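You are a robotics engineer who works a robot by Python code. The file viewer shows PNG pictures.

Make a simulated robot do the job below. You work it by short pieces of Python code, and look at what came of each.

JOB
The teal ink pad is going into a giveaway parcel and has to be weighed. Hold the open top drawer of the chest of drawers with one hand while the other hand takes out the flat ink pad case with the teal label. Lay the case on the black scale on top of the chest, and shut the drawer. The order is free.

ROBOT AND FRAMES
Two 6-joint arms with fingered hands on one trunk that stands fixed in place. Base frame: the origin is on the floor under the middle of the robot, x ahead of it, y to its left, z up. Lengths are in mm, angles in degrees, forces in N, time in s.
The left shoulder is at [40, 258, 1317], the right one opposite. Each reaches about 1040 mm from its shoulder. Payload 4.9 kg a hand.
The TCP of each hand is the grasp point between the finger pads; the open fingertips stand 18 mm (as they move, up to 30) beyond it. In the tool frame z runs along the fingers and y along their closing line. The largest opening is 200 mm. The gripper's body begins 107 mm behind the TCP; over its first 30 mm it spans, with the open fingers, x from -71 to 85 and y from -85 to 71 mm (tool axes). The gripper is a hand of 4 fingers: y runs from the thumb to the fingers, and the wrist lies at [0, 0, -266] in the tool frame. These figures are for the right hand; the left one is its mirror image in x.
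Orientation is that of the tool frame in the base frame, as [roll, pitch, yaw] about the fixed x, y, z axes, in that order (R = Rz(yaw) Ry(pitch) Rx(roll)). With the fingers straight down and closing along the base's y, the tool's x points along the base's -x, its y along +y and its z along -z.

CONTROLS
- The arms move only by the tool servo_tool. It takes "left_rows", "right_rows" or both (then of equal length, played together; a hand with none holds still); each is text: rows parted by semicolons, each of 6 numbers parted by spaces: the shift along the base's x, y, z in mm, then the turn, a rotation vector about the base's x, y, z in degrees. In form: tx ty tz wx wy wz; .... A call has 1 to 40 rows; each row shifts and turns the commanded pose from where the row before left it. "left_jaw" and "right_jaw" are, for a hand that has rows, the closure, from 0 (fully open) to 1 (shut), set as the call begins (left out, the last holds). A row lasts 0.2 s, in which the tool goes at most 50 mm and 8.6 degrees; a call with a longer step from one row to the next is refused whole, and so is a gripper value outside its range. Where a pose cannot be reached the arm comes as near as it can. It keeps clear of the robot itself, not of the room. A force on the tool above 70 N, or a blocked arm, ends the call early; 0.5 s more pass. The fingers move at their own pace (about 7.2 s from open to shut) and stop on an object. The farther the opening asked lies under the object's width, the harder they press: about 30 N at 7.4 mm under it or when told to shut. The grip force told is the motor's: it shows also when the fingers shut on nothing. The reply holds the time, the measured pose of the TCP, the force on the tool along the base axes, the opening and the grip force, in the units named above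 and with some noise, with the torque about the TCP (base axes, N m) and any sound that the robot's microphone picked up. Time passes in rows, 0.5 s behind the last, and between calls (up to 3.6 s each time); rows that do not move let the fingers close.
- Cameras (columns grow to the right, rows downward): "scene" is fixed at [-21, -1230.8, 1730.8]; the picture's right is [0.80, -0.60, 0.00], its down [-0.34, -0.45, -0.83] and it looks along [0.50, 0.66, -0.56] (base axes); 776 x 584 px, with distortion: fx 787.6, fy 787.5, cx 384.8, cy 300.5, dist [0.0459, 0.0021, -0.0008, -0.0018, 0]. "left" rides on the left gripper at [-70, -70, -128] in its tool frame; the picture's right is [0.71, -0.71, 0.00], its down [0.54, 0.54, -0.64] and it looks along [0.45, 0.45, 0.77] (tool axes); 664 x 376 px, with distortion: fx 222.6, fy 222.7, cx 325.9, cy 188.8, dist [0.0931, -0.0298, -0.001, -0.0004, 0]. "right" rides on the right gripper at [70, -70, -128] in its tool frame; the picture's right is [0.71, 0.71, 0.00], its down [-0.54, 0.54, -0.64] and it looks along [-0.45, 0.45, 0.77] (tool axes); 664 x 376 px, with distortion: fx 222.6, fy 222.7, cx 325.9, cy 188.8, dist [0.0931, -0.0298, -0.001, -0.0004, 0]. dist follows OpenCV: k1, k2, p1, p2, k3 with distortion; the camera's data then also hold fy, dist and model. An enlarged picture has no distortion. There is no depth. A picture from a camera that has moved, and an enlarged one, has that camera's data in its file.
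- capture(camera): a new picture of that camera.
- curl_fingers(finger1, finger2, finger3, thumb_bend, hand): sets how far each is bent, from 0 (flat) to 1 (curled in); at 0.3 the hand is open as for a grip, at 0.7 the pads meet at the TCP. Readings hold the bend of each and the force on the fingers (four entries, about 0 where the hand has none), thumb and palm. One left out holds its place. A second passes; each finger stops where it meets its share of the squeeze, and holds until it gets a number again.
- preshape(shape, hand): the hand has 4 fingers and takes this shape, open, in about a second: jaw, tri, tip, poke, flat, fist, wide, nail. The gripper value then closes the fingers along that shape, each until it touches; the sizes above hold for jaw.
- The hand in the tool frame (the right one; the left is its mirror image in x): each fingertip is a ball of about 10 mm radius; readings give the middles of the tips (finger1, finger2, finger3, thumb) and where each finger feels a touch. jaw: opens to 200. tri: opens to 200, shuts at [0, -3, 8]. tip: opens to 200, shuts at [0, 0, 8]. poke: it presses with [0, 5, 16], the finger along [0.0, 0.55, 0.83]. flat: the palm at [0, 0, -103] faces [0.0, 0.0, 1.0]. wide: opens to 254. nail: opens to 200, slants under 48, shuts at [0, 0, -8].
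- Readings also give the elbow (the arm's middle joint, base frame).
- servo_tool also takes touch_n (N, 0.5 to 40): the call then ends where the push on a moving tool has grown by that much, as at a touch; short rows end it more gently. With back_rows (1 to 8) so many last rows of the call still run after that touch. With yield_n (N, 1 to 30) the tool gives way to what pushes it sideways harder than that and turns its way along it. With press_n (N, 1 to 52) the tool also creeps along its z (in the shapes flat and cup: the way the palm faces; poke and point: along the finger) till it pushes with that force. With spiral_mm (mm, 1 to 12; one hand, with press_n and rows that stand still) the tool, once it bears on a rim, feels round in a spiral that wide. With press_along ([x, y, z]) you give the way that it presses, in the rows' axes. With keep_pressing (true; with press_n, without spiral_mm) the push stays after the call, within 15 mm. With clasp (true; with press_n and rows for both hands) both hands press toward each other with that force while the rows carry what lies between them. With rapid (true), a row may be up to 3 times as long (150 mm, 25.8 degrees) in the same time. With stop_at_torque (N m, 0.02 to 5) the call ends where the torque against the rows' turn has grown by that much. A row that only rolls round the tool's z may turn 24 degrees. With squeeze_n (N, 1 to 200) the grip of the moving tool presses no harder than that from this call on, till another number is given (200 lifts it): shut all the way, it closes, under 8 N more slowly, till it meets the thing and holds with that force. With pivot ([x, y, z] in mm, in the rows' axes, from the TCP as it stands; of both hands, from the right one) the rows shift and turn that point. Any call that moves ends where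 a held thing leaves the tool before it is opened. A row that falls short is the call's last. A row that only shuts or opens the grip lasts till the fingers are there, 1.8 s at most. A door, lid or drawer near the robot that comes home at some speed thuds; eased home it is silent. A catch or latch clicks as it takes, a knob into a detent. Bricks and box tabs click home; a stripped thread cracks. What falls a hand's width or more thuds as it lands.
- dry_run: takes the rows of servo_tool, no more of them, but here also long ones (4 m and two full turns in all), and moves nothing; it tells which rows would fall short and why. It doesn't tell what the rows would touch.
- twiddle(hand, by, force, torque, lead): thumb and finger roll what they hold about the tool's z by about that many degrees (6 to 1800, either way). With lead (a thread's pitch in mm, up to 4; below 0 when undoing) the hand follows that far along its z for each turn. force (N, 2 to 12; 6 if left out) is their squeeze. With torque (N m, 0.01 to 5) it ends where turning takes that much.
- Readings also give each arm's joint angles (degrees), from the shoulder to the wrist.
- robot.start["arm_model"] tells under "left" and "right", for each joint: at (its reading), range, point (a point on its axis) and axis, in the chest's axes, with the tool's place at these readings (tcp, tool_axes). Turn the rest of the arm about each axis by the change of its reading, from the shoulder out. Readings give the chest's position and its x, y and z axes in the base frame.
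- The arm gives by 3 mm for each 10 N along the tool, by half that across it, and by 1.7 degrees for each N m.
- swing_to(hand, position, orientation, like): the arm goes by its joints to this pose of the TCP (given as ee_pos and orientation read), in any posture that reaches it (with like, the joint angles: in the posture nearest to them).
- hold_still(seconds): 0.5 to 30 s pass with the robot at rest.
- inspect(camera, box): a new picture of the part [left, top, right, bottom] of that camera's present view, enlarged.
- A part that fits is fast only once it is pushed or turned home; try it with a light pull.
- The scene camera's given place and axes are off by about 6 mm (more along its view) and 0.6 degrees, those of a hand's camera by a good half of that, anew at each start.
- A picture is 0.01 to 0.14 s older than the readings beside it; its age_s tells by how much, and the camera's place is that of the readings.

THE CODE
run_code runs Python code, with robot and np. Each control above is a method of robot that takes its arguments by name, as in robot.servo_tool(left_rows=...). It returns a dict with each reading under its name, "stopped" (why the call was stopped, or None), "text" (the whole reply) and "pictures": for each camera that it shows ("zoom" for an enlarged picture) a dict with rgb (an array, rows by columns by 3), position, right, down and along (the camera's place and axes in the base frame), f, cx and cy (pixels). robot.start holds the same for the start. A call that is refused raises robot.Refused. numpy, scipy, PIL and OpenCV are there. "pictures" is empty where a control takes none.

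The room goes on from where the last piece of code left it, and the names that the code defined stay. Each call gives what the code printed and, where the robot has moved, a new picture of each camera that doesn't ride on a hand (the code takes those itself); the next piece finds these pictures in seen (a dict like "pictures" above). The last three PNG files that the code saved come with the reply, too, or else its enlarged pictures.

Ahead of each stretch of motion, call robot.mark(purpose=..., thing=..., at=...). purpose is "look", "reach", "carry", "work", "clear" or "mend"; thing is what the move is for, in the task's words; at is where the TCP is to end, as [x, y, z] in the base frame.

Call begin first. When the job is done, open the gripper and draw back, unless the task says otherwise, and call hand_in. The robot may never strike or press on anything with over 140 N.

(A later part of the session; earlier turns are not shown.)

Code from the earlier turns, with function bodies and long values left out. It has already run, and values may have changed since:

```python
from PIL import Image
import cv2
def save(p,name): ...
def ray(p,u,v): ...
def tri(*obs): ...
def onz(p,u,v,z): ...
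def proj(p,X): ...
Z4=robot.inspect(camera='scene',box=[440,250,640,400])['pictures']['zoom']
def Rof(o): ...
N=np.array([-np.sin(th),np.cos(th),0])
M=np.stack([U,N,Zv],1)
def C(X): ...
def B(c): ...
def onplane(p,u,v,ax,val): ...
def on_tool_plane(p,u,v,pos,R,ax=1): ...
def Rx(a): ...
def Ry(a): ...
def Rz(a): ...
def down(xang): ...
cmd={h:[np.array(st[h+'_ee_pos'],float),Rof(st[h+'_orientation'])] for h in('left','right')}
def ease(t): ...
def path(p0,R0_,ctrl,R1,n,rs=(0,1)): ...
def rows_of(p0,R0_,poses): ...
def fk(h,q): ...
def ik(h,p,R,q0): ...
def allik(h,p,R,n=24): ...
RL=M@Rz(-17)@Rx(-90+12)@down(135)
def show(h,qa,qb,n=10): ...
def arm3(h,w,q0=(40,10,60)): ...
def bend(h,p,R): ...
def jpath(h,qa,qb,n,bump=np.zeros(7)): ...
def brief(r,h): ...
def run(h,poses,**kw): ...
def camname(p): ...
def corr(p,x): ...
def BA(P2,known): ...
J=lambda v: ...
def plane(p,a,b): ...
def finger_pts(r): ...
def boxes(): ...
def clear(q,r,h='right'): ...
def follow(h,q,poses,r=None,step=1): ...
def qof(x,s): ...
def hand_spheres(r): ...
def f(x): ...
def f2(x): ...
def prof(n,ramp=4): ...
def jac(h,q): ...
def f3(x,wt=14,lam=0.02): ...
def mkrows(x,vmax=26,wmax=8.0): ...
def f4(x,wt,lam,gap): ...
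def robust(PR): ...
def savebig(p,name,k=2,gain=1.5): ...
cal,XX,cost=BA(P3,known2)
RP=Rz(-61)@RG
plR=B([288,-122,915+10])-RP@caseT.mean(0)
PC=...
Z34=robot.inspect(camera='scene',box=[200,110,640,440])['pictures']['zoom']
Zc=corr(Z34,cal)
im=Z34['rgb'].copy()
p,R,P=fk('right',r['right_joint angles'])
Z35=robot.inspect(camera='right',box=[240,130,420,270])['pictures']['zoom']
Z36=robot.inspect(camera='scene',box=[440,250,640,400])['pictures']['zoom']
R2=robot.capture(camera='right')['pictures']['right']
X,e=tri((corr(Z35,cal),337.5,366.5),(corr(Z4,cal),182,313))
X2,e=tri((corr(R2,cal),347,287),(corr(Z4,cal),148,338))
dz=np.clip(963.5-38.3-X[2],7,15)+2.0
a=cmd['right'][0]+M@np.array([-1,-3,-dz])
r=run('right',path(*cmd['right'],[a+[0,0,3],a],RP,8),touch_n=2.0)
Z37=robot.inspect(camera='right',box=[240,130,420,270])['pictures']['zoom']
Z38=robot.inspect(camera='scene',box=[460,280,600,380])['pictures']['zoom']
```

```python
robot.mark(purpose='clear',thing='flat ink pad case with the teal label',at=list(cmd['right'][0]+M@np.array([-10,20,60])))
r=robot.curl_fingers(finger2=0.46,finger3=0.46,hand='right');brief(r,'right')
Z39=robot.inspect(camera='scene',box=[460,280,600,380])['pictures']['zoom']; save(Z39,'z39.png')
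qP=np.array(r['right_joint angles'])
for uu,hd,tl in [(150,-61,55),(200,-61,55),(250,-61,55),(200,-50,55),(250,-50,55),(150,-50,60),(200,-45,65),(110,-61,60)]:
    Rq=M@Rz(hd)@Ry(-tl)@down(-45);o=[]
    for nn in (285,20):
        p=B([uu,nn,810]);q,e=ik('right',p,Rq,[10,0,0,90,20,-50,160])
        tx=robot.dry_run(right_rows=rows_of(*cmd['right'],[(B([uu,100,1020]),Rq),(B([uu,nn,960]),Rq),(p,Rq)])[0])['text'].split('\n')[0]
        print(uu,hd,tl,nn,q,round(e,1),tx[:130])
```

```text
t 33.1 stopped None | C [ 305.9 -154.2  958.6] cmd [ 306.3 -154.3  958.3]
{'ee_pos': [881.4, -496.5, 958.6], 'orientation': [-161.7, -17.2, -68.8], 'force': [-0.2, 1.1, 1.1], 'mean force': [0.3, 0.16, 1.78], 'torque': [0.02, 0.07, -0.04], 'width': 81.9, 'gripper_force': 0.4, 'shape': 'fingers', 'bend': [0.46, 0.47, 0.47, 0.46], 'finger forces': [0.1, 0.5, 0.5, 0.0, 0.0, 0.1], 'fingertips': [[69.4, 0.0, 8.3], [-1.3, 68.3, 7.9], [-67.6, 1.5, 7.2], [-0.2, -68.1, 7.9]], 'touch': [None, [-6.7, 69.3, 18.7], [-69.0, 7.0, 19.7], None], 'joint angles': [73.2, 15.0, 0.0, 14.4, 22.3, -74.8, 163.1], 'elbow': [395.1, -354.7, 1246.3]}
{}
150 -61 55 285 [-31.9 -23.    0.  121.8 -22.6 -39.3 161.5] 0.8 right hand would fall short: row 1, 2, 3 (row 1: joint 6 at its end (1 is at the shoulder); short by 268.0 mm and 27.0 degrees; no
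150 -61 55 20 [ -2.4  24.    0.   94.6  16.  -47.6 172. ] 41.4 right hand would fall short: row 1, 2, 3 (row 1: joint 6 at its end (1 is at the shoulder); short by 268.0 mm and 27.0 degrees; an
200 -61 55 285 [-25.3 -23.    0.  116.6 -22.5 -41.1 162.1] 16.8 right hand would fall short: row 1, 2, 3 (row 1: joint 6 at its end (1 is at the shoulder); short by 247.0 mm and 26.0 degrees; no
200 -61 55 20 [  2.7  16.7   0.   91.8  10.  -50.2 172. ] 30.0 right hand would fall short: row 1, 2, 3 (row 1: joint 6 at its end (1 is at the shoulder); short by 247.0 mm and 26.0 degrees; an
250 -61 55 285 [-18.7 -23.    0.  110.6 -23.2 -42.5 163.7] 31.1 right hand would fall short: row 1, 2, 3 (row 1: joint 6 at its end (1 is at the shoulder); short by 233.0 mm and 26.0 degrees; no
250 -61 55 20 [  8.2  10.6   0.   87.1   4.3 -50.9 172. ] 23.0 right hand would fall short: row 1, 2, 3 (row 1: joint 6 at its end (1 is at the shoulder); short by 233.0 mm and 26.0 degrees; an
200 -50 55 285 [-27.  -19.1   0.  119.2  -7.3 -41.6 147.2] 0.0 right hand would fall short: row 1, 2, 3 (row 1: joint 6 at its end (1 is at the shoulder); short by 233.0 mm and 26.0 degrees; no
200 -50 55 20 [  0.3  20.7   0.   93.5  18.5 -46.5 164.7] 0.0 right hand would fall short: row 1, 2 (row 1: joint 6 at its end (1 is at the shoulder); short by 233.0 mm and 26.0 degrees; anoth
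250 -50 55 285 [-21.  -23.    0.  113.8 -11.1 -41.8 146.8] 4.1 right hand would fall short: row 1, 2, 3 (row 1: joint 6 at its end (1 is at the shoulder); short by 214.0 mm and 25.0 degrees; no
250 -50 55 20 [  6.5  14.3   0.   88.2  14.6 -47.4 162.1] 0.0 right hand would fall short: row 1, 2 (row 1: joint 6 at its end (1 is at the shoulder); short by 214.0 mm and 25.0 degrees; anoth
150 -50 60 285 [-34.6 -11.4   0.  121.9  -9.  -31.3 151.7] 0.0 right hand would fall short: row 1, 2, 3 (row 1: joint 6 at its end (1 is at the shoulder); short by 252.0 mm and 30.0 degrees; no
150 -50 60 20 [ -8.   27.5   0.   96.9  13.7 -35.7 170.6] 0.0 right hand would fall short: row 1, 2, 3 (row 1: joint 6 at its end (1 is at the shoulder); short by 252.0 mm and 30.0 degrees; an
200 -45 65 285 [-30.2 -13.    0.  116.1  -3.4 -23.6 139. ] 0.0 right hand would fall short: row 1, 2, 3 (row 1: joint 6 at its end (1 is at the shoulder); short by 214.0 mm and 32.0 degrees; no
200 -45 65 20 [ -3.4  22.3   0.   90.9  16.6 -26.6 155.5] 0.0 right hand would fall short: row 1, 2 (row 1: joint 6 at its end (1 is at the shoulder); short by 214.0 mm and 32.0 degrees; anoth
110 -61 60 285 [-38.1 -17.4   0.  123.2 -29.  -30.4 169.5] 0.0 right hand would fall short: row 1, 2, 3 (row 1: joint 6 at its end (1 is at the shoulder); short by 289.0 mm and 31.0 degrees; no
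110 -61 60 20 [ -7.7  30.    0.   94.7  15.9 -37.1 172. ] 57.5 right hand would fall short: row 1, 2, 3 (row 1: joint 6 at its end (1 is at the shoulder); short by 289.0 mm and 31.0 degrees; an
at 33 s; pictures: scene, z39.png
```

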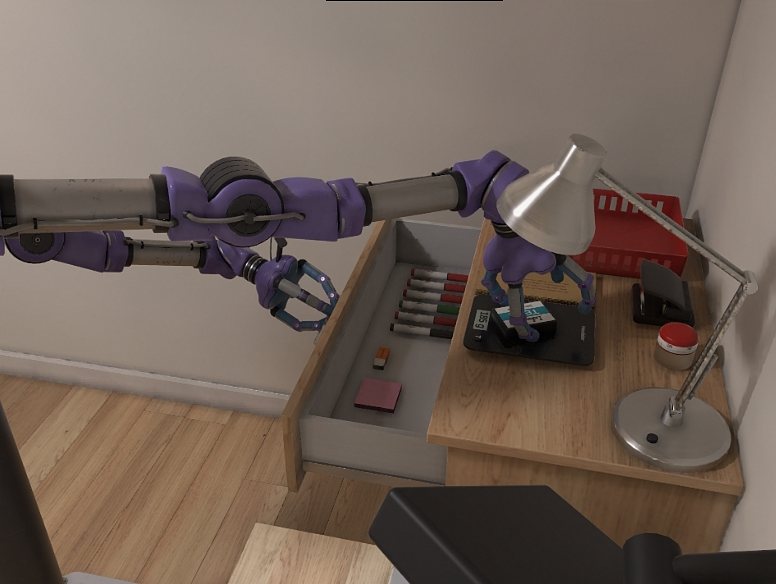

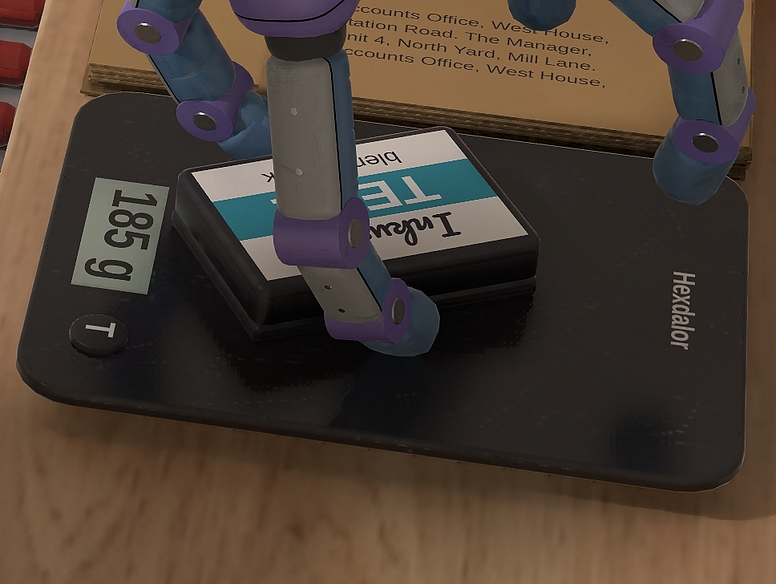

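```python
RPc=cmd['right'][1]
up=cmd['right'][0]+M@np.array([-8,22,55])
Pup=path(*cmd['right'],[cmd['right'][0]+M@np.array([-3,6,30]),up],RPc,7)
def lead(R,r=69):
    S=hand_spheres(r);X=(S[:,:3]@R.T)@M;e=-X[:,1]+S[:,3];k=e.argmax();return e[k],X[k],S[k]
cands={}
for uu,hd,tl,roll in [(170,-40,58,0),(200,-38,55,0),(200,-33,55,0),(230,-30,52,0),(200,-40,45,0),(170,-45,48,0)]:
    Rq=M@Rz(hd)@Ry(-tl)@down(-45+roll);e,X,S=lead(Rq)
    a=B([uu,234+e+18,822-X[2]]);b=B([uu,-8+e,822-X[2]])
    PA=path(up,RPc,[B([290,0,1030]),B([uu+20,200,1020]),B([uu,234+e+50,1010]),B([uu,234+e+35,880]),a],Rq,22,(0.1,0.85))
    PB=path(a,Rq,[b],Rq,12)
    t,s1,s2=rows_of(*cmd['right'],[Pup[3],Pup[-1]]+PA+PB)
    print(uu,hd,tl,'lead',round(e),X,S,ik('right',a,Rq,[0,0,0,100,20,-50,140]),round(s1),round(s2,1),robot.dry_run(right_rows=t)['text'].split('\n')[0][:200])
    cands[uu,hd,tl]=(Rq,e,X,a,b,PA,PB)
```

```text
170 -40 58 lead 69 [-22.4 -55.1  55.4] [ 80.    0.  -13.9  13.5] (array([-34.6,  -9.8,   0. , 116.8,   8.2, -28.1, 131.3]), np.float64(3.7986843697790876e-13)) 53 3.7 right hand would fall short: row 3, 4, 5, 6, 7, 8, 9, 10, 11, 12, 13, 14, 15, 16, 17, 18, 19, 20, 21, 22, 23, 24, 25 (row 3: joint 6 at its end (1 is at the shoulder); short by 5.0 mm and 0.0 degrees;
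200 -38 55 lead 71 [-18.2 -57.6  54.3] [ 80.    0.  -13.9  13.5] (array([-30.5, -13.1,   0. , 116. ,  10.3, -35.7, 129. ]), np.float64(3.8133514504245465e-13)) 52 3.6 right hand would fall short: row 3, 4, 5, 6, 7, 8, 9, 10, 11, 12, 13, 14, 15, 16, 17, 18, 19, 20, 21, 22, 23, 24, 25, 26 (row 3: joint 6 at its end (1 is at the shoulder); short by 5.0 mm and 0.0 degr
200 -33 55 lead 72 [-13.2 -58.9  54.3] [ 80.    0.  -13.9  13.5] (array([-30.2,  -8.6,   0. , 116.2,  18.9, -37.6, 124.3]), np.float64(8.037943272666219e-13)) 52 3.9 right hand would fall short: row 3, 4, 5, 6, 7, 8, 9, 10, 11, 12, 13, 14, 15, 16, 17, 18, 19, 20, 21, 22, 23, 24 (row 3: joint 6 at its end (1 is at the shoulder); short by 5.0 mm and 0.0 degrees; ano
230 -30 52 lead 74 [ -7.6 -61.   53.2] [ 80.    0.  -13.9  13.5] (array([-25.5, -10.9,   0. , 114.8,  20.3, -45.6, 123.5]), np.float64(6.289390761375806e-13)) 51 3.9 right hand would fall short: row 3, 4, 5, 6, 7, 8, 9, 10, 11, 12, 13, 14, 15, 16, 17, 18, 19, 20, 21, 22, 23, 24, 25 (row 3: joint 6 at its end (1 is at the shoulder); short by 5.0 mm and 0.0 degrees;
200 -40 45 lead 76 [-13.3 -62.8  49.9] [ 80.    0.  -13.9  13.5] (array([-27.1, -17.7,   0. , 119.1,   7. , -54.2, 137.6]), np.float64(3.5274010396809665e-13)) 52 2.7 right hand would fall short: row 3, 4, 5, 6, 7, 8, 9, 10, 11, 12, 13, 14, 15, 16, 17, 18, 19, 20, 21, 22, 23, 24, 25, 26, 27 (row 3: joint 6 at its end (1 is at the shoulder); short by 5.0 mm and 0.0 
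170 -45 48 lead 73 [-20.6 -59.5  51.4] [ 80.    0.  -13.9  13.5] (array([-31.8, -17.1,   0. , 120.5,   1.8, -46.2, 141.4]), np.float64(3.925672197851856e-13)) 53 2.7 right hand would fall short: row 3, 4, 5, 6, 7, 8, 9, 10, 11, 12, 13, 14, 15, 16, 17, 18, 19, 20, 21, 22, 23, 24, 25, 26, 27 (row 3: joint 6 at its end (1 is at the shoulder); short by 5.0 mm and 0.0
at 33 s; pictures: scene
```

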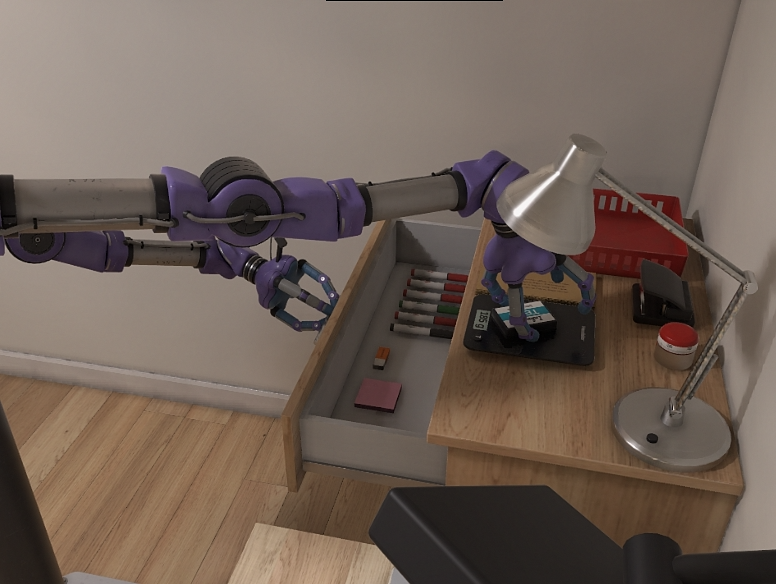

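```python
Rup=Rz(10)@RPc
up=cmd['right'][0]+M@np.array([14,30,58])
Pup=path(*cmd['right'],[cmd['right'][0]+M@np.array([-2,4,42]),up],Rup,9,(0.4,1))
qU=follow('right',qP,Pup,69)
_bx=boxes
def boxes():
    b=_bx();b['case']=([232,-185,915],[345,-62,941]);return b
for uu,hd,tl in [(200,-30,55),(215,-27,55),(180,-33,58)]:
    Rq=M@Rz(hd)@Ry(-tl)@down(-45);e,X,S=lead(Rq)
    a=B([uu,234+e+22,828-X[2]]);b=B([uu,-8+e,828-X[2]])
    PA=path(up,Rup,[B([330,0,1020]),B([uu-10,200,1000]),B([uu-10,234+e+30,990]),B([uu,234+e+28,880]),a],Rq,24,(0,0.55))
    PB=path(a,Rq,[b],Rq,10)
    t,s1,s2=rows_of(*cmd['right'],[Pup[3],Pup[5],Pup[-1]]+PA+PB)
    print(uu,hd,tl,'lead',round(e),X,round(s1),round(s2,1),robot.dry_run(right_rows=t)['text'].split('\n')[0][:260])
    follow('right',qU,PA,69,2)
    cands[uu,hd,tl]=(Rq,e,X,a,b,PA,PB)
```

```text
0 [ 306.2 -154.   960.8] [ 71.1  15.1   0.   18.8  23.7 -77.5 164.2] 0.0 {'top': 23, 'scale': 8, 'env': 56, 'lamp': 47}
1 [ 306.1 -153.   967.8] [ 70.   15.2   0.   21.8  24.8 -79.9 165.2] 0.0 {'top': 30, 'scale': 15, 'lamp': 47}
2 [ 306.4 -150.9  977.7] [ 68.9  15.2   0.   25.3  26.2 -83.  166.5] 0.0 {'top': 40, 'scale': 25, 'lamp': 47}
3 [ 307.7 -147.2  988.6] [ 67.8  15.1   0.   28.8  27.5 -86.1 167.9] 0.0 {'top': 51, 'scale': 36, 'lamp': 50}
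4 [ 310.1 -142.   998.6] [ 66.7  15.1   0.   32.3  29.5 -89.1 167.9] 0.0 {'scale': 46, 'lamp': 52}
5 [ 313.4 -135.9 1006.7] [ 65.8  15.1   0.   35.2  31.7 -91.6 166.5] 0.0 {'scale': 54, 'lamp': 53}
6 [ 316.8 -130.1 1012.2] [ 65.   15.2   0.   37.4  33.9 -93.4 164.6] 0.0 {'scale': 59, 'lamp': 54}
7 [ 319.3 -125.8 1015.3] [ 64.6  15.3   0.   38.6  35.4 -94.4 163. ] 0.0 {'lamp': 54}
8 [ 320.3 -124.3 1016.3] [ 64.4  15.3   0.   39.   35.9 -94.8 162.4] 0.0 {'lamp': 55}
200 -30 55 lead 73 [-10.1 -59.5  54.3] 48 5.9 right hand would fall short: row 20, 21 (row 20: the arm would meet the robot's body; short by 14.0 mm and 0.0 degrees; another posture of the arm reaches the last pose)
0 [ 320.5 -121.6 1016.4] [ 63.3  15.3   0.   41.1  36.6 -95.4 162.7] 0.0 {'case': 37, 'lamp': 55}
2 [ 320.1  -99.6 1016.7] [ 55.3  15.8   0.   54.7  41.  -98.7 164.3] 0.0 {'case': 35, 'lamp': 60}
4 [ 312.3  -53.5 1016. ] [  42.9   17.1    0.    74.3   46.5 -100.3  165.9] 0.0 {'scale': 56, 'case': 30}
6 [ 291.3   16.4 1012.4] [ 27.9  19.5   0.   95.2  50.4 -97.7 166.9] 0.0 {'scale': 53, 'case': 59}
8 [ 260.3  102.1 1003.8] [ 11.4  22.6   0.  114.2  49.8 -89.9 167. ] 0.0 {}
10 [229.8 188.5 987.1] [ -4.6  22.1   0.  128.2  42.9 -80.3 164.6] 0.0 {'front': 57}
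12 [209.  259.  959.2] [-17.3  11.2   0.  135.4  33.4 -73.3 154.4] 0.0 {'fwall': 58, 'front': 28}
14 [199.9 304.  919.5] [-26.   -3.5   0.  135.9  27.1 -65.8 138.5] 0.0 {'fwall': 53, 'front': 28}
16 [198.3 324.8 872.8] [-30.4  -9.3   0.  131.6  24.8 -56.3 128.3] 0.0 {'front': 34}
18 [199.2 330.4 828. ] [-31.4  -9.1   0.  125.7  23.9 -48.3 124.2] 0.0 {'fwall': 47, 'front': 24}
20 [199.9 330.1 793.9] [-31.   -7.7   0.  120.6  23.7 -42.7 122.4] 0.0 {'fwall': 41, 'front': 23}
22 [200.  329.2 775.9] [-30.5  -6.9   0.  117.8  23.7 -39.8 121.4] 0.0 {'fwall': 40, 'front': 22}
23 [200.  329.  773.7] [-30.5  -6.8   0.  117.4  23.7 -39.5 121.2] 0.0 {'fwall': 40, 'front': 22}
215 -27 55 lead 73 [ -6.9 -60.   54.3] 47 5.9 right hand would fall short: row 21 (row 21: the arm would meet the robot's body; short by 10.0 mm and 0.0 degrees; another posture of the arm reaches the last pose)
0 [ 320.5 -121.6 1016.4] [ 63.3  15.3   0.   41.1  36.6 -95.4 162.6] 0.0 {'case': 37, 'lamp': 55}
2 [ 320.3  -99.6 1016.7] [ 55.3  15.9   0.   54.6  41.3 -98.6 163.9] 0.0 {'case': 35, 'lamp': 59}
4 [ 313.6  -53.5 1016. ] [  43.1   17.2    0.    73.9   47.2 -100.2  164.9] 0.0 {'scale': 56, 'case': 30}
6 [ 295.1   16.4 1012.4] [ 28.4  19.8   0.   94.4  51.7 -97.3 165.1] 0.0 {'scale': 52, 'case': 58}
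8 [ 267.6  102.2 1003.8] [ 12.3  22.7   0.  112.9  51.8 -89.4 164.4] 0.0 {}
10 [240.6 188.7 987.1] [ -3.1  22.    0.  126.6  45.7 -80.  161.3] 0.0 {'front': 57}
12 [222.2 259.2 959.2] [-15.2  11.5   0.  133.7  36.9 -73.9 151.6] 0.0 {'fwall': 57, 'front': 28}
14 [214.3 304.3 919.5] [-23.6  -2.5   0.  134.3  30.4 -67.3 136.9] 0.0 {'fwall': 51, 'front': 27}
16 [213.2 325.2 872.8] [-28.   -8.3   0.  130.2  27.9 -58.4 126.7] 0.0 {'front': 35}
18 [214.2 330.8 828. ] [-29.1  -8.3   0.  124.3  27.3 -50.4 122.1] 0.0 {'fwall': 48, 'front': 24}
20 [214.9 330.5 793.9] [-28.8  -7.1   0.  119.3  27.3 -44.8 119.6] 0.0 {'fwall': 41, 'front': 23}
22 [215.  329.6 775.9] [-28.4  -6.3   0.  116.5  27.6 -41.9 118.3] 0.0 {'fwall': 40, 'front': 22}
23 [215.  329.5 773.7] [-28.3  -6.3   0.  116.1  27.6 -41.6 118.1] 0.0 {'fwall': 40, 'front': 22}
180 -33 58 lead 71 [-15.6 -57.4  55.4] 48 5.9 right hand would fall short: row 21 (row 21: the arm would meet the robot's body; short by 4.0 mm and 0.0 degrees; another posture of the arm reaches the last pose)
0 [ 320.5 -121.6 1016.4] [ 63.2  15.3   0.   41.2  36.6 -95.4 162.7] 0.0 {'case': 37, 'lamp': 55}
2 [ 319.9  -99.6 1016.7] [ 54.8  15.8   0.   55.4  40.7 -98.5 164.7] 0.0 {'case': 34}
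4 [ 310.6  -53.5 1016. ] [ 41.9  17.1   0.   75.6  45.6 -99.4 166.6] 0.0 {'scale': 55, 'case': 29}
6 [ 286.2   16.3 1012.4] [ 26.2  19.9   0.   97.1  48.4 -95.5 168. ] 0.0 {'scale': 52, 'case': 59}
8 [ 250.5  101.8 1003.8] [  8.6  23.8   0.  116.4  46.3 -85.9 168.8] 0.0 {}
10 [215.3 187.7 987.1] [ -8.7  24.3   0.  130.3  37.5 -74.3 167.5] 0.0 {'front': 56}
12 [191.3 257.6 959.1] [-22.1  13.3   0.  137.1  27.6 -65.6 156.9] 0.0 {'fwall': 56, 'front': 26}
14 [180.5 302.2 919.3] [-30.7  -1.8   0.  137.1  23.1 -57.2 139.6] 0.0 {'fwall': 51, 'front': 28}
16 [178.4 322.7 872.4] [-34.7  -7.8   0.  132.4  22.  -47.8 128.7] 0.0 {'front': 34}
18 [179.2 328.2 827.4] [-35.2  -7.8   0.  126.1  21.5 -40.  124.5] 0.0 {'fwall': 46, 'front': 24}
20 [179.9 327.9 793. ] [-34.5  -6.5   0.  120.8  21.3 -34.5 122.7] 0.0 {'fwall': 41, 'front': 23}
22 [180.  327.  774.9] [-33.9  -5.8   0.  117.9  21.4 -31.8 121.7] 0.0 {'fwall': 40, 'front': 22}
23 [180.  326.9 772.6] [-33.8  -5.7   0.  117.5  21.4 -31.4 121.6] 0.0 {'fwall': 40, 'front': 22}
at 33 s; pictures: scene
```

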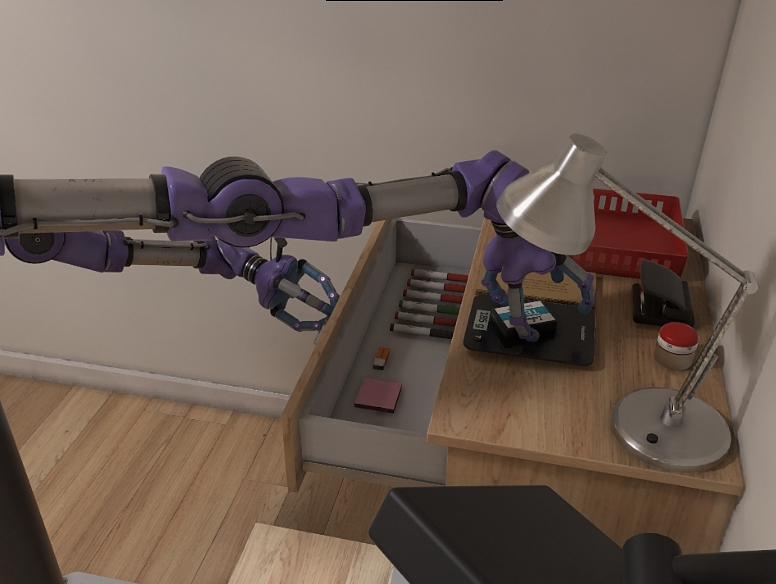

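```python
uu,hd,tl=192,-26,56
Rq=M@Rz(hd)@Ry(-tl)@down(-45);eq,Xq,S=lead(Rq)
aq=B([uu,234+eq+22,828-Xq[2]]);bq=B([uu,-12+eq,828-Xq[2]])
def mkPA(p0,R0_): return path(p0,R0_,[B([330,0,1020]),B([uu-10,200,1000]),B([uu-10,234+eq+30,990]),B([uu,234+eq+28,880]),aq],Rq,25,(0,0.55))
tx=robot.dry_run(right_rows=rows_of(*cmd['right'],[Pup[3],Pup[5],Pup[-1]]+mkPA(up,Rup)+path(aq,Rq,[bq],Rq,10))[0])['text'];print(tx)
assert tx.startswith('every')
backL=cmd['left'][0]-RL[:,2]*150
PLb=[tuple(cmd['left'])]*7+path(*cmd['left'],[backL],RL,8)
Pup=path(*cmd['right'],[cmd['right'][0]+M@np.array([-2,4,42]),up],Rup,15,(0.4,1))
tl_,a1,b1=rows_of(*cmd['left'],PLb);tr_,a2,b2=rows_of(*cmd['right'],Pup)
tx=robot.dry_run(left_rows=tl_,right_rows=tr_)['text'];print(tx,a1,a2);assert tx.startswith('every')
robot.mark(purpose='clear',thing='ink pad case on the scale, and the drawer handle',at=list(up))
r=robot.servo_tool(left_rows=tl_,right_rows=tr_,left_jaw=0.55)
if not r['stopped']: cmd['left']=[backL,RL];cmd['right']=[up,Rup]
brief(r,'left');brief(r,'right')
Z40=robot.inspect(camera='scene',box=[460,280,600,380])['pictures']['zoom']; save(Z40,'z40.png')
```

```text
every row is in reach
right fingertips at the last pose, as now bent (base frame): [[701.0, -445.0, 809.0], [648.0, -456.0, 728.0], [625.0, -364.0, 728.0], [677.0, -351.0, 808.0]]
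every row is in reach
left fingertips at the last pose, as now bent (base frame): [[649.0, 36.0, 827.0], [653.0, 43.0, 807.0], [630.0, 35.0, 805.0], [633.0, 30.0, 830.0]]
right fingertips at the last pose, as now bent (base frame): [[911.0, -522.0, 1029.0], [825.0, -504.0, 988.0], [843.0, -411.0, 988.0], [929.0, -427.0, 1029.0]] 28.70125742738172 7.061461140165191
t 33.9 stopped stopped in row 1 (right hand): the held thing left the tool; the commanded pose is now the measured one | C [423.1 272.5 789.4] cmd [424. 274. 790.]
{'ee_pos': [697.0, -94.3, 789.4], 'orientation': [-106.7, 43.9, -169.1], 'force': [0.3, 0.5, 1.1], 'torque': [0.01, -0.01, 0.0], 'width': 37.9, 'gripper_force': 0.2, 'shape': 'jaw', 'bend': [0.65, 0.62, 0.62, 0.63], 'finger forces': [0.0, 0.0, 0.0, 0.1, 0.0, 0.1], 'fingertips': [[-22.8, -0.4, 6.8], [0.1, 28.9, 7.2], [29.6, 1.5, 7.1], [0.8, -26.8, 7.4]], 'joint angles': [26.2, -9.5, 0.0, 44.9, -120.6, 68.3, -168.1], 'elbow': [233.4, 194.8, 1000.0]}
{"left joints allow a turn about the tool's z of": [0.0, -340.0], "right joints allow a turn about the tool's z of": [10.0, -330.0]}
t 33.9 stopped stopped in row 1 (right hand): the held thing left the tool; the commanded pose is now the measured one | C [ 306.9 -154.9  959.3] cmd [ 306.3 -154.3  958.3]
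{'ee_pos': [882.7, -496.4, 959.3], 'orientation': [-161.7, -17.4, -68.8], 'force': [-0.7, -0.1, 1.0], 'torque': [0.0, 0.0, 0.02], 'width': 81.9, 'gripper_force': 0.8, 'shape': 'fingers', 'bend': [0.46, 0.46, 0.46, 0.46], 'finger forces': [0.0, 0.3, 0.3, 0.0, 0.0, 0.0], 'fingertips': [[69.4, 0.0, 8.3], [-0.5, 67.8, 8.4], [-68.7, -0.7, 8.8], [-0.2, -68.1, 7.9]], 'joint angles': [72.6, 15.1, 0.0, 15.8, 22.6, -75.6, 163.4], 'elbow': [395.5, -355.2, 1238.5]}
{"left joints allow a turn about the tool's z of": [0.0, -340.0], "right joints allow a turn about the tool's z of": [10.0, -330.0]}
at 34 s; pictures: scene, z40.png
```

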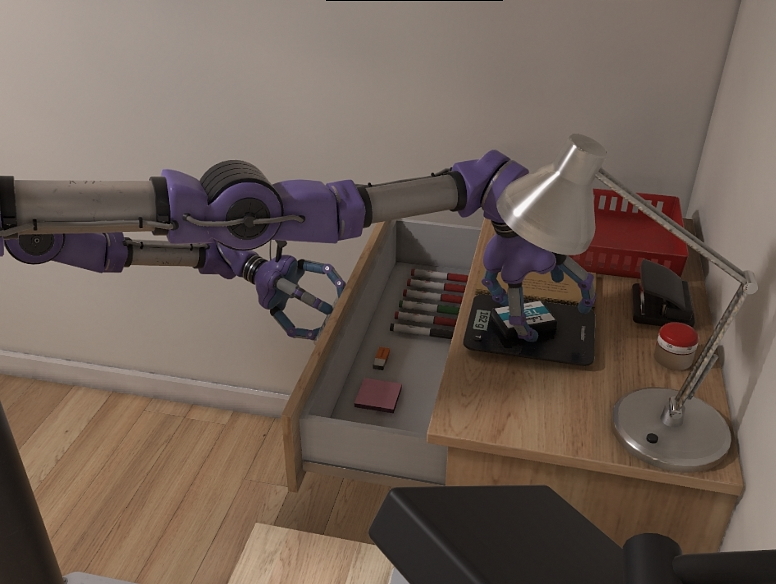

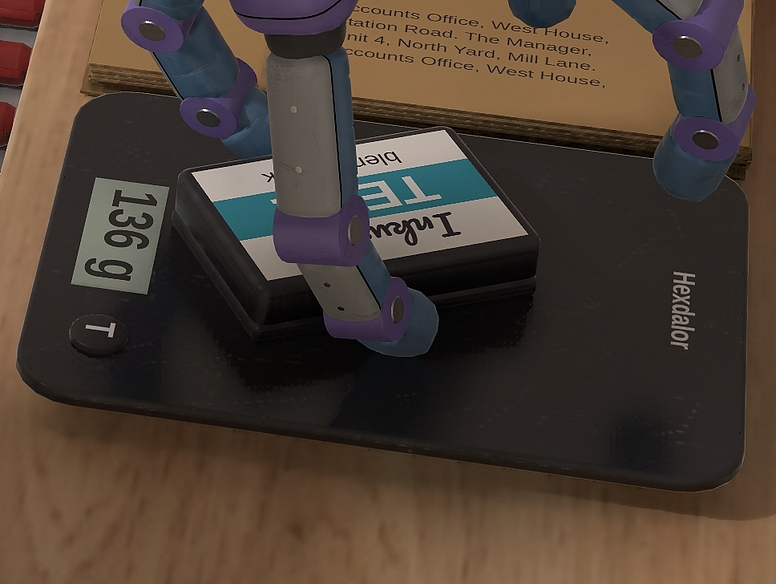

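```python
for h in('left','right'): cmd[h]=[np.array(r[h+'_ee_pos']),Rof(r[h+'_orientation'])]
PLb=path(*cmd['left'],[backL],RL,9)
Pup=path(*cmd['right'],[cmd['right'][0]+M@np.array([-2,4,42]),up],Rup,9,(0.4,1))
tl_,a1,b1=rows_of(*cmd['left'],PLb);tr_,a2,b2=rows_of(*cmd['right'],Pup)
tx=robot.dry_run(left_rows=tl_,right_rows=tr_)['text'];assert tx.startswith('every'),tx
robot.mark(purpose='clear',thing='ink pad case on the scale, and the drawer handle',at=list(up))
r=robot.servo_tool(left_rows=tl_,right_rows=tr_,left_jaw=0.55,right_jaw=0.41)
if not r['stopped']: cmd['left']=[backL,RL];cmd['right']=[up,Rup]
brief(r,'left');brief(r,'right')
Z40=robot.inspect(camera='scene',box=[460,280,600,380])['pictures']['zoom']; save(Z40,'z40.png')
```

```text
t 36.6 stopped None | C [466.7 414.8 822. ] cmd [466.9 414.4 821.1]
{'ee_pos': [638.9, 42.8, 822.0], 'orientation': [-106.7, 43.8, -168.5], 'force': [0.2, 0.0, 0.4], 'torque': [0.01, -0.02, 0.05], 'width': 89.2, 'gripper_force': 0.1, 'shape': 'jaw', 'bend': [0.52, 0.52, 0.52, 0.52], 'finger forces': [0.0, 0.0, 0.1, 0.0, 0.0, 0.1], 'fingertips': [[-53.7, 0.4, 8.4], [-0.1, 53.8, 7.7], [54.6, 0.0, 7.5], [0.2, -55.5, 8.4]], 'joint angles': [11.3, 2.7, 0.0, 71.8, -119.9, 78.8, -159.8], 'elbow': [143.8, 275.2, 957.3]}
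{"left joints allow a turn about the tool's z of": [10.0, -330.0], "right joints allow a turn about the tool's z of": [10.0, -330.0]}
t 36.6 stopped None | C [ 319.7 -124.5 1014.3] cmd [ 320.3 -124.3 1016.3]
{'ee_pos': [872.9, -464.9, 1014.3], 'orientation': [-161.8, -17.0, -58.8], 'force': [-0.5, 0.1, 0.3], 'torque': [0.01, 0.02, -0.01], 'width': 117.6, 'gripper_force': 0.0, 'shape': 'jaw', 'bend': [0.46, 0.47, 0.46, 0.46], 'finger forces': [0.0, 0.0, 0.0, 0.1, 0.0, 0.1], 'fingertips': [[69.4, 0.0, 8.3], [-0.5, 68.5, 8.0], [-69.1, -0.8, 8.2], [-0.2, -68.1, 7.9]], 'joint angles': [64.8, 15.3, 0.0, 38.5, 35.9, -94.8, 162.4], 'elbow': [380.9, -355.8, 1195.8]}
{"left joints allow a turn about the tool's z of": [10.0, -330.0], "right joints allow a turn about the tool's z of": [10.0, -330.0]}
at 37 s; pictures: scene, z40.png
```

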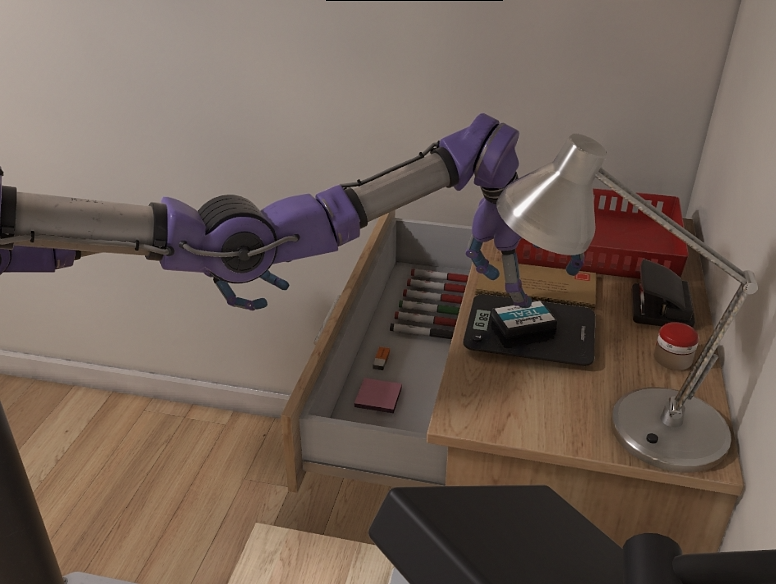

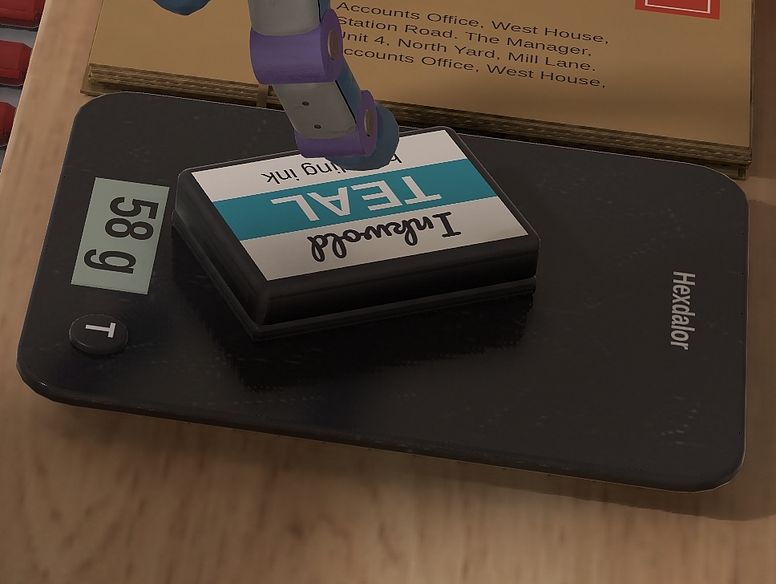

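```python
PA=mkPA(*cmd['right'])
follow('right',np.array(r['right_joint angles']),PA,69,3)
robot.mark(purpose='reach',thing='front of the top drawer',at=list(aq))
r=run('right',PA)
R3=robot.capture(camera='right')['pictures']['right']; save(R3,'r3.png');R3['_cam']=1
L3=robot.capture(camera='left')['pictures']['left']; save(L3,'l3.png');L3['_cam']=2
Z41=robot.inspect(camera='scene',box=[180,300,460,510])['pictures']['zoom']; save(Z41,'z41.png')
```

```text
0 [ 320.5 -121.8 1016.4] [ 63.3  15.3   0.   41.   36.6 -95.4 162.6] 0.0 {'case': 37, 'lamp': 55}
3 [ 318.   -83.3 1016.6] [ 50.3  16.5   0.   62.7  44.1 -99.6 164.2] 0.0 {'scale': 59, 'case': 33}
6 [ 293.2    5.4 1013.2] [ 29.6  20.5   0.   92.5  52.5 -97.2 164.7] 0.0 {'scale': 50, 'case': 49}
9 [246.  128.8 999.8] [  5.1  27.9   0.  119.   52.5 -82.6 164.3] 0.0 {}
12 [206.4 243.  967.6] [-16.4  25.1   0.  134.2  40.3 -68.3 159.2] 0.0 {'front': 36}
15 [191.4 309.4 911.3] [-28.3   5.1   0.  135.5  31.8 -60.8 139. ] 0.0 {'fwall': 51, 'front': 30}
18 [190.8 329.5 844. ] [-32.1  -1.9   0.  128.1  30.1 -49.4 125.3] 0.0 {'fwall': 53, 'front': 27}
21 [191.9 330.1 792. ] [-31.7  -1.7   0.  120.4  30.7 -41.3 119.4] 0.0 {'fwall': 41, 'front': 23}
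24 [192.  329.2 773.3] [-31.2  -1.4   0.  117.4  31.2 -38.4 117.4] 0.0 {'fwall': 40, 'front': 22}
t 42.0 stopped None | C [190.1 330.  773.6] cmd [192.  329.2 773.3]
{'ee_pos': [481.5, -200.0, 773.6], 'orientation': [-133.9, -35.8, -46.9], 'force': [0.4, -0.6, -0.1], 'torque': [0.0, 0.01, 0.02], 'width': 117.7, 'gripper_force': 0.1, 'shape': 'jaw', 'bend': [0.46, 0.47, 0.46, 0.46], 'finger forces': [0.0, 0.0, 0.0, 0.0, 0.1, 0.0], 'fingertips': [[69.4, 0.0, 8.3], [-0.5, 68.5, 8.0], [-69.1, -0.8, 8.2], [-0.2, -68.1, 7.9]], 'joint angles': [-31.3, -1.6, 0.0, 117.5, 30.8, -38.7, 117.8], 'elbow': [-127.5, -246.5, 982.0]}
{"right joints allow a turn about the tool's z of": [50.0, -290.0]}
at 42 s; pictures: scene, r3.png, l3.png, z41.png
```

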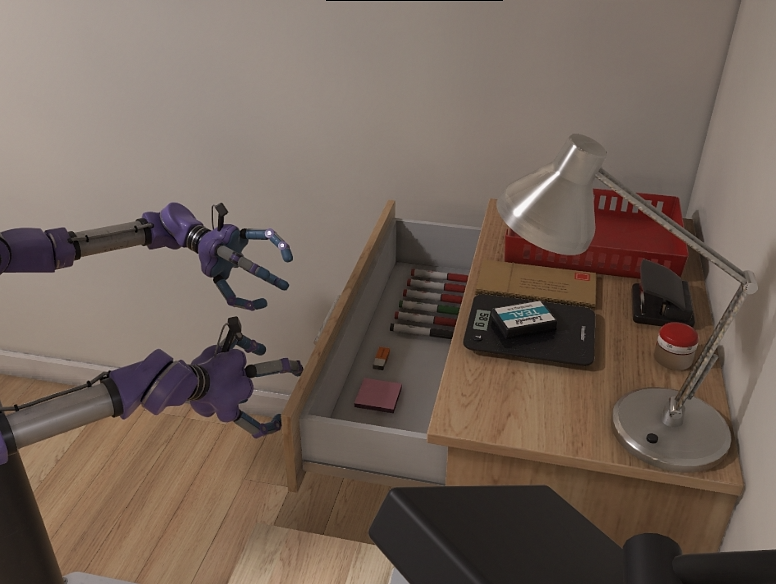

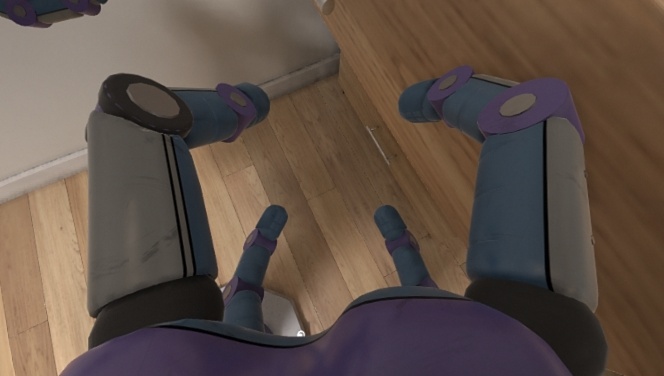

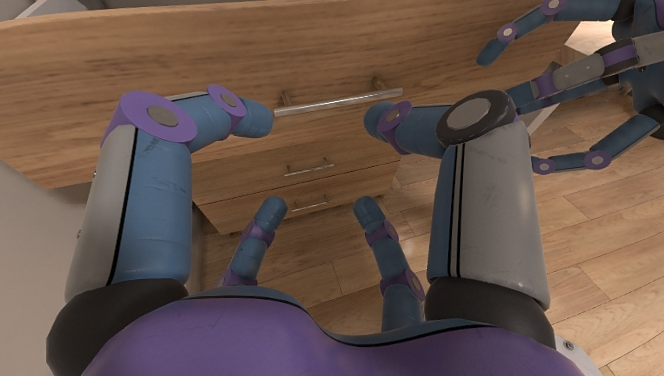

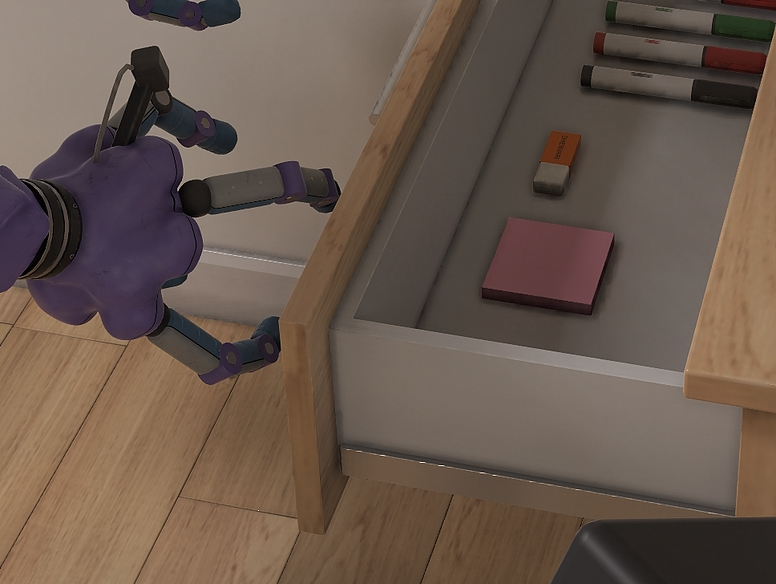

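```python
mid=B([uu,26+eq,828-Xq[2]])
w=np.r_[np.linspace(2,10,8),np.full(14,10.),np.linspace(9,3,5)];sp=np.cumsum(w)/w.sum()
PB=[(aq+(mid-aq)*s,Rq) for s in sp]
robot.mark(purpose='work',thing='shut the top drawer',at=list(B([uu,-4+eq,828-Xq[2]])))
r=run('right',PB)
Z42=robot.inspect(camera='scene',box=[300,320,520,500])['pictures']['zoom']; save(Z42,'z42.png')
L4=robot.capture(camera='left')['pictures']['left']; save(L4,'l4.png')
```

```text
t 47.7 stopped None | C [190.7 100.2 772.1] cmd [192.   99.2 773.3]
{'ee_pos': [629.7, -375.7, 772.1], 'orientation': [-134.2, -36.5, -46.1], 'force': [-6.9, 10.6, -3.0], 'torque': [-0.44, -0.28, 0.02], 'width': 117.7, 'gripper_force': 0.0, 'shape': 'jaw', 'bend': [0.46, 0.47, 0.46, 0.46], 'finger forces': [12.1, 0.0, 0.0, 0.1, 0.0, 0.0], 'fingertips': [[68.1, 0.2, 8.4], [-0.5, 68.5, 8.0], [-69.1, -0.8, 8.2], [-0.2, -68.1, 7.9]], 'touch': [[90.4, 4.7, -10.3], None, None, None], 'joint angles': [-8.8, 26.8, 0.0, 94.5, 54.8, -36.2, 120.3], 'elbow': [21.9, -427.1, 982.1]}
{"right joints allow a turn about the tool's z of": [50.0, -290.0]}
at 48 s; pictures: scene, z42.png, l4.png
```

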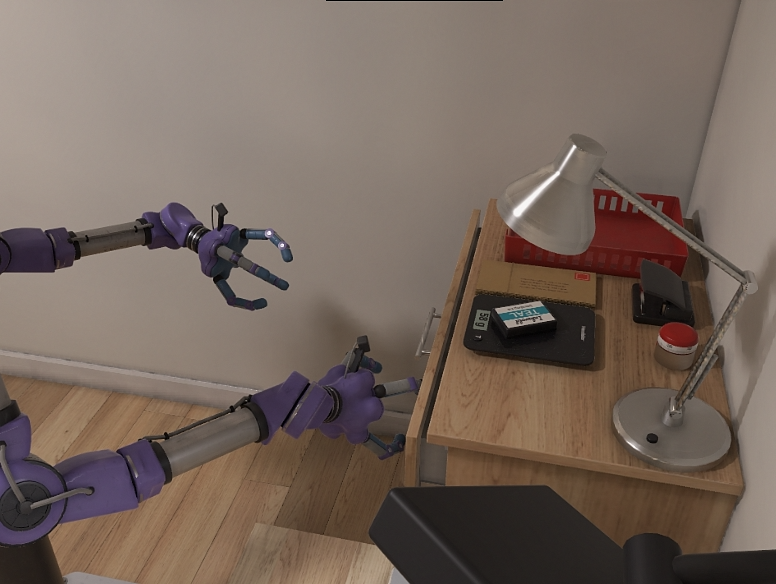

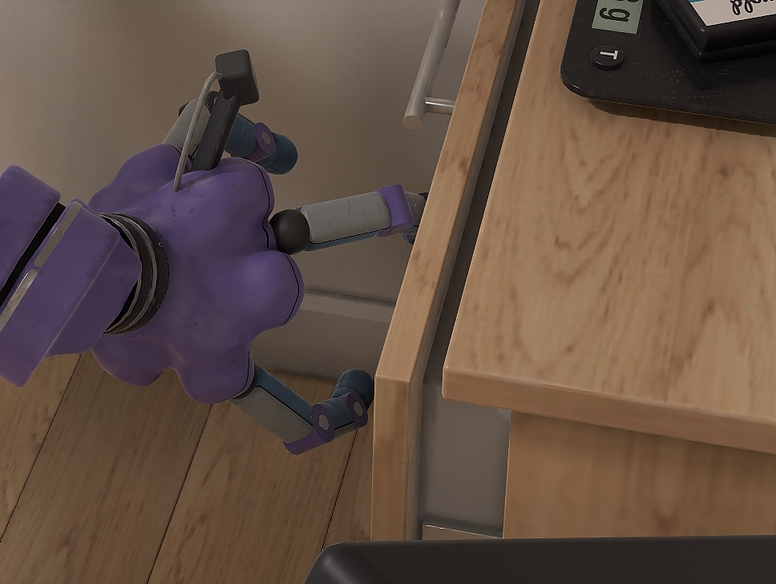

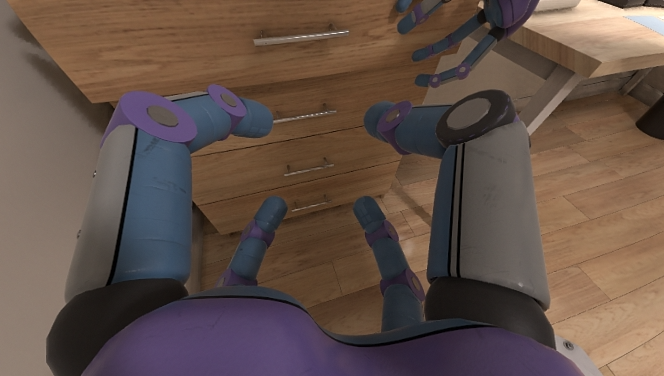

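```python
Zc=corr(Z42,cal)
fi=onplane(Zc,406,500,0,14);fo=onplane(Zc,372,500,0,14);ce=onplane(Zc,506,500,0,12);print(fo,fi,ce)
gap=fi[1]-ce[1];print(gap)
assert 25<gap<60
d=gap+8;p0=cmd['right'][0]
w=np.r_[2,3,np.full(7,4.),3,np.full(11,2.)];sp=np.cumsum(w)/w.sum()
robot.mark(purpose='work',thing='shut the top drawer',at=list(p0-N*gap))
r=run('right',[(p0-N*d*s,Rq) for s in sp],touch_n=12)
Z43=robot.inspect(camera='scene',box=[340,340,500,490])['pictures']['zoom']; save(Z43,'z43.png')
Z44=robot.inspect(camera='left',box=[230,0,520,170])['pictures']['zoom']; savebig(Z44,'z44.png',2,1.2)
```

```text
[ 14.   30.1 790. ] [ 14.   13.1 794. ] [ 12.  -36.4 807.8]
49.48933266175604
t 52.5 stopped stopped in row 21 (right hand): the force on the tool changed by as much as was asked; the commanded pose now lies on the row's line, as far along as the tool got | C [191.   53.4 770.4] cmd [191.   53.4 770.4]
{'ee_pos': [660.0, -411.3, 770.4], 'orientation': [-134.5, -38.0, -46.3], 'force': [-9.0, 13.9, -3.2], 'torque': [-0.62, -0.41, -0.02], 'width': 117.7, 'gripper_force': 0.0, 'shape': 'jaw', 'bend': [0.46, 0.47, 0.46, 0.46], 'finger forces': [16.1, 0.0, 0.0, 0.0, 0.0, 0.0], 'fingertips': [[68.3, -0.3, 9.2], [-0.5, 68.5, 8.0], [-69.1, -0.8, 8.2], [-0.2, -68.1, 7.9]], 'touch': [[90.9, 4.6, -10.5], None, None, None], 'joint angles': [-3.7, 28.5, 0.0, 87.5, 60.7, -35.1, 113.6], 'elbow': [52.3, -435.1, 986.2]}
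{"right joints allow a turn about the tool's z of": [60.0, -280.0], 'heard': 'click'}
at 53 s; pictures: scene, z43.png, z44.png
```

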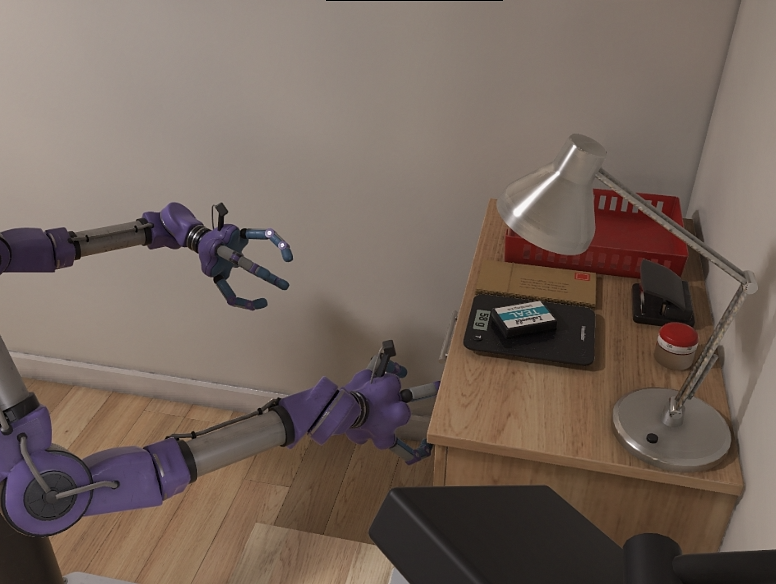

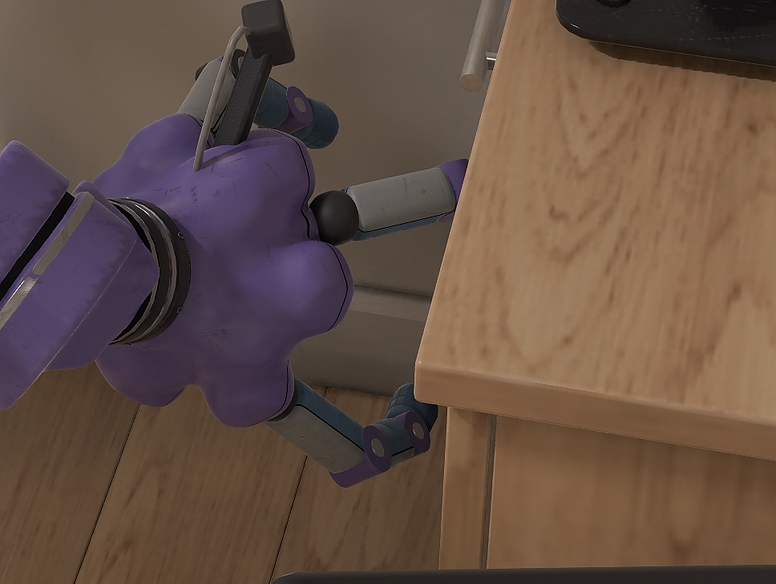

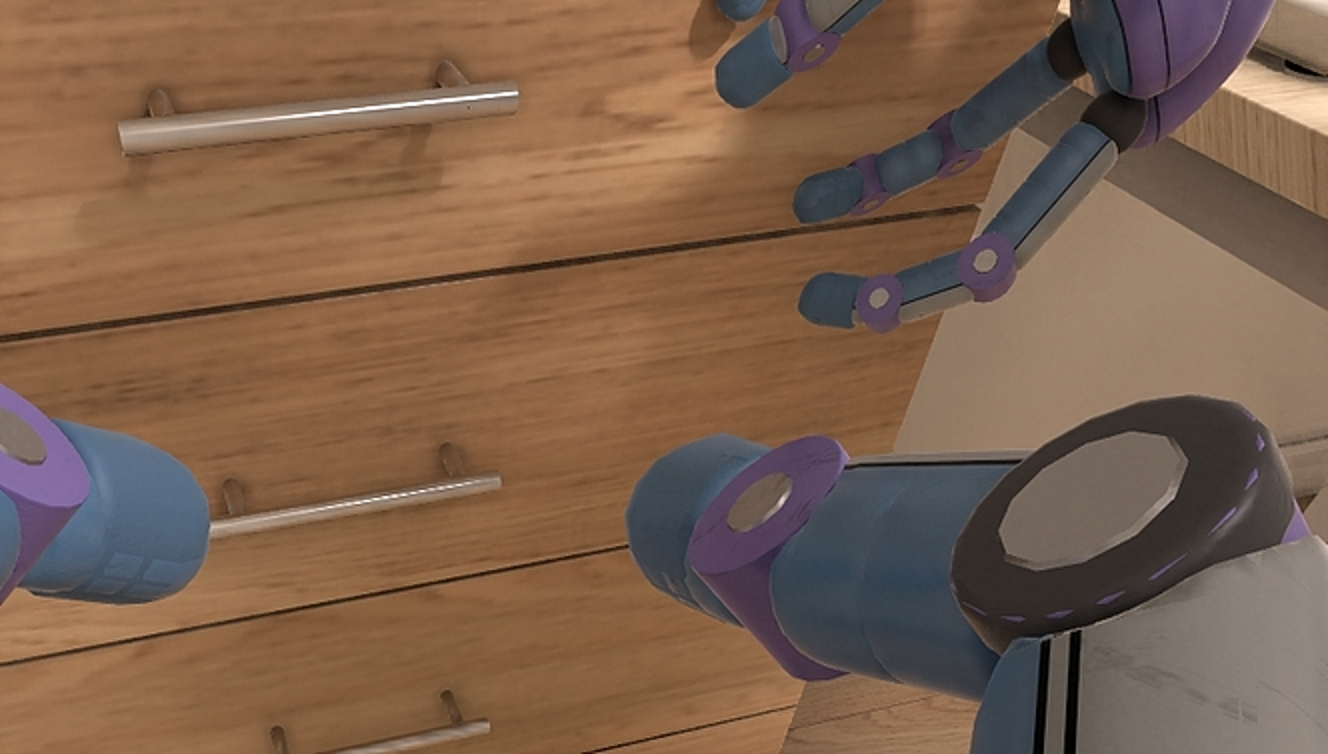

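```python
p0,Rn=cmd['right'];end=p0+M@np.array([0,165,25])
w=np.array([9,16,20,22,22,20,17,14,10,7,4,2.]);sp=np.cumsum(w)/w.sum()
robot.mark(purpose='clear',thing='shut top drawer',at=list(end))
r=run('right',[(p0+(end-p0)*s,Rn) for s in sp],right_jaw=0,left_rows='; '.join(['0 0 0 0 0 0']*len(sp)),left_jaw=0)
brief(r,'left')
Z45=robot.inspect(camera='scene',box=[400,270,660,490])['pictures']['zoom']; save(Z45,'z45.png')
Z46=robot.inspect(camera='left',box=[230,0,520,170])['pictures']['zoom']; savebig(Z46,'z46.png',2,1.2)
Z47=robot.inspect(camera='scene',box=[340,340,500,490])['pictures']['zoom']; save(Z47,'z47.png')
```

```text
t 55.2 stopped None | C [192.5 216.2 798.3] cmd [191.  218.4 795.4]
{'ee_pos': [556.5, -285.6, 798.3], 'orientation': [-133.6, -35.9, -46.9], 'force': [-0.5, -1.2, 0.1], 'torque': [0.04, -0.01, -0.02], 'width': 199.4, 'gripper_force': 0.1, 'shape': 'jaw', 'bend': [0.3, 0.3, 0.3, 0.3], 'finger forces': [0.1, 0.0, 0.1, 0.0, 0.0, 0.1], 'fingertips': [[110.0, 0.7, 8.0], [-0.2, 110.8, 7.8], [-110.1, 0.3, 8.0], [0.9, -109.5, 8.3]], 'joint angles': [-20.6, 18.8, 0.0, 112.1, 38.2, -40.7, 133.3], 'elbow': [-53.6, -379.6, 978.2]}
{"left joints allow a turn about the tool's z of": [10.0, -330.0], "right joints allow a turn about the tool's z of": [40.0, -300.0]}
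t 55.2 stopped None | C [466.8 414.3 822.1] cmd [466.9 414.4 821.1]
{'ee_pos': [639.3, 42.4, 822.1], 'orientation': [-106.7, 43.8, -168.4], 'force': [0.1, 0.7, 0.5], 'torque': [-0.01, 0.0, 0.01], 'width': 199.9, 'gripper_force': 0.1, 'shape': 'jaw', 'bend': [0.3, 0.3, 0.3, 0.3], 'finger forces': [0.0, 0.1, 0.0, 0.1, 0.1, 0.0], 'fingertips': [[-109.7, -0.1, 8.6], [-0.2, 109.9, 7.5], [110.7, 0.0, 8.1], [0.1, -109.5, 8.2]], 'joint angles': [11.4, 2.6, 0.0, 71.7, -119.9, 78.8, -159.8], 'elbow': [144.3, 274.7, 957.5]}
{"left joints allow a turn about the tool's z of": [10.0, -330.0], "right joints allow a turn about the tool's z of": [40.0, -300.0]}
at 55 s; pictures: scene, z45.png, z46.png, z47.png
```

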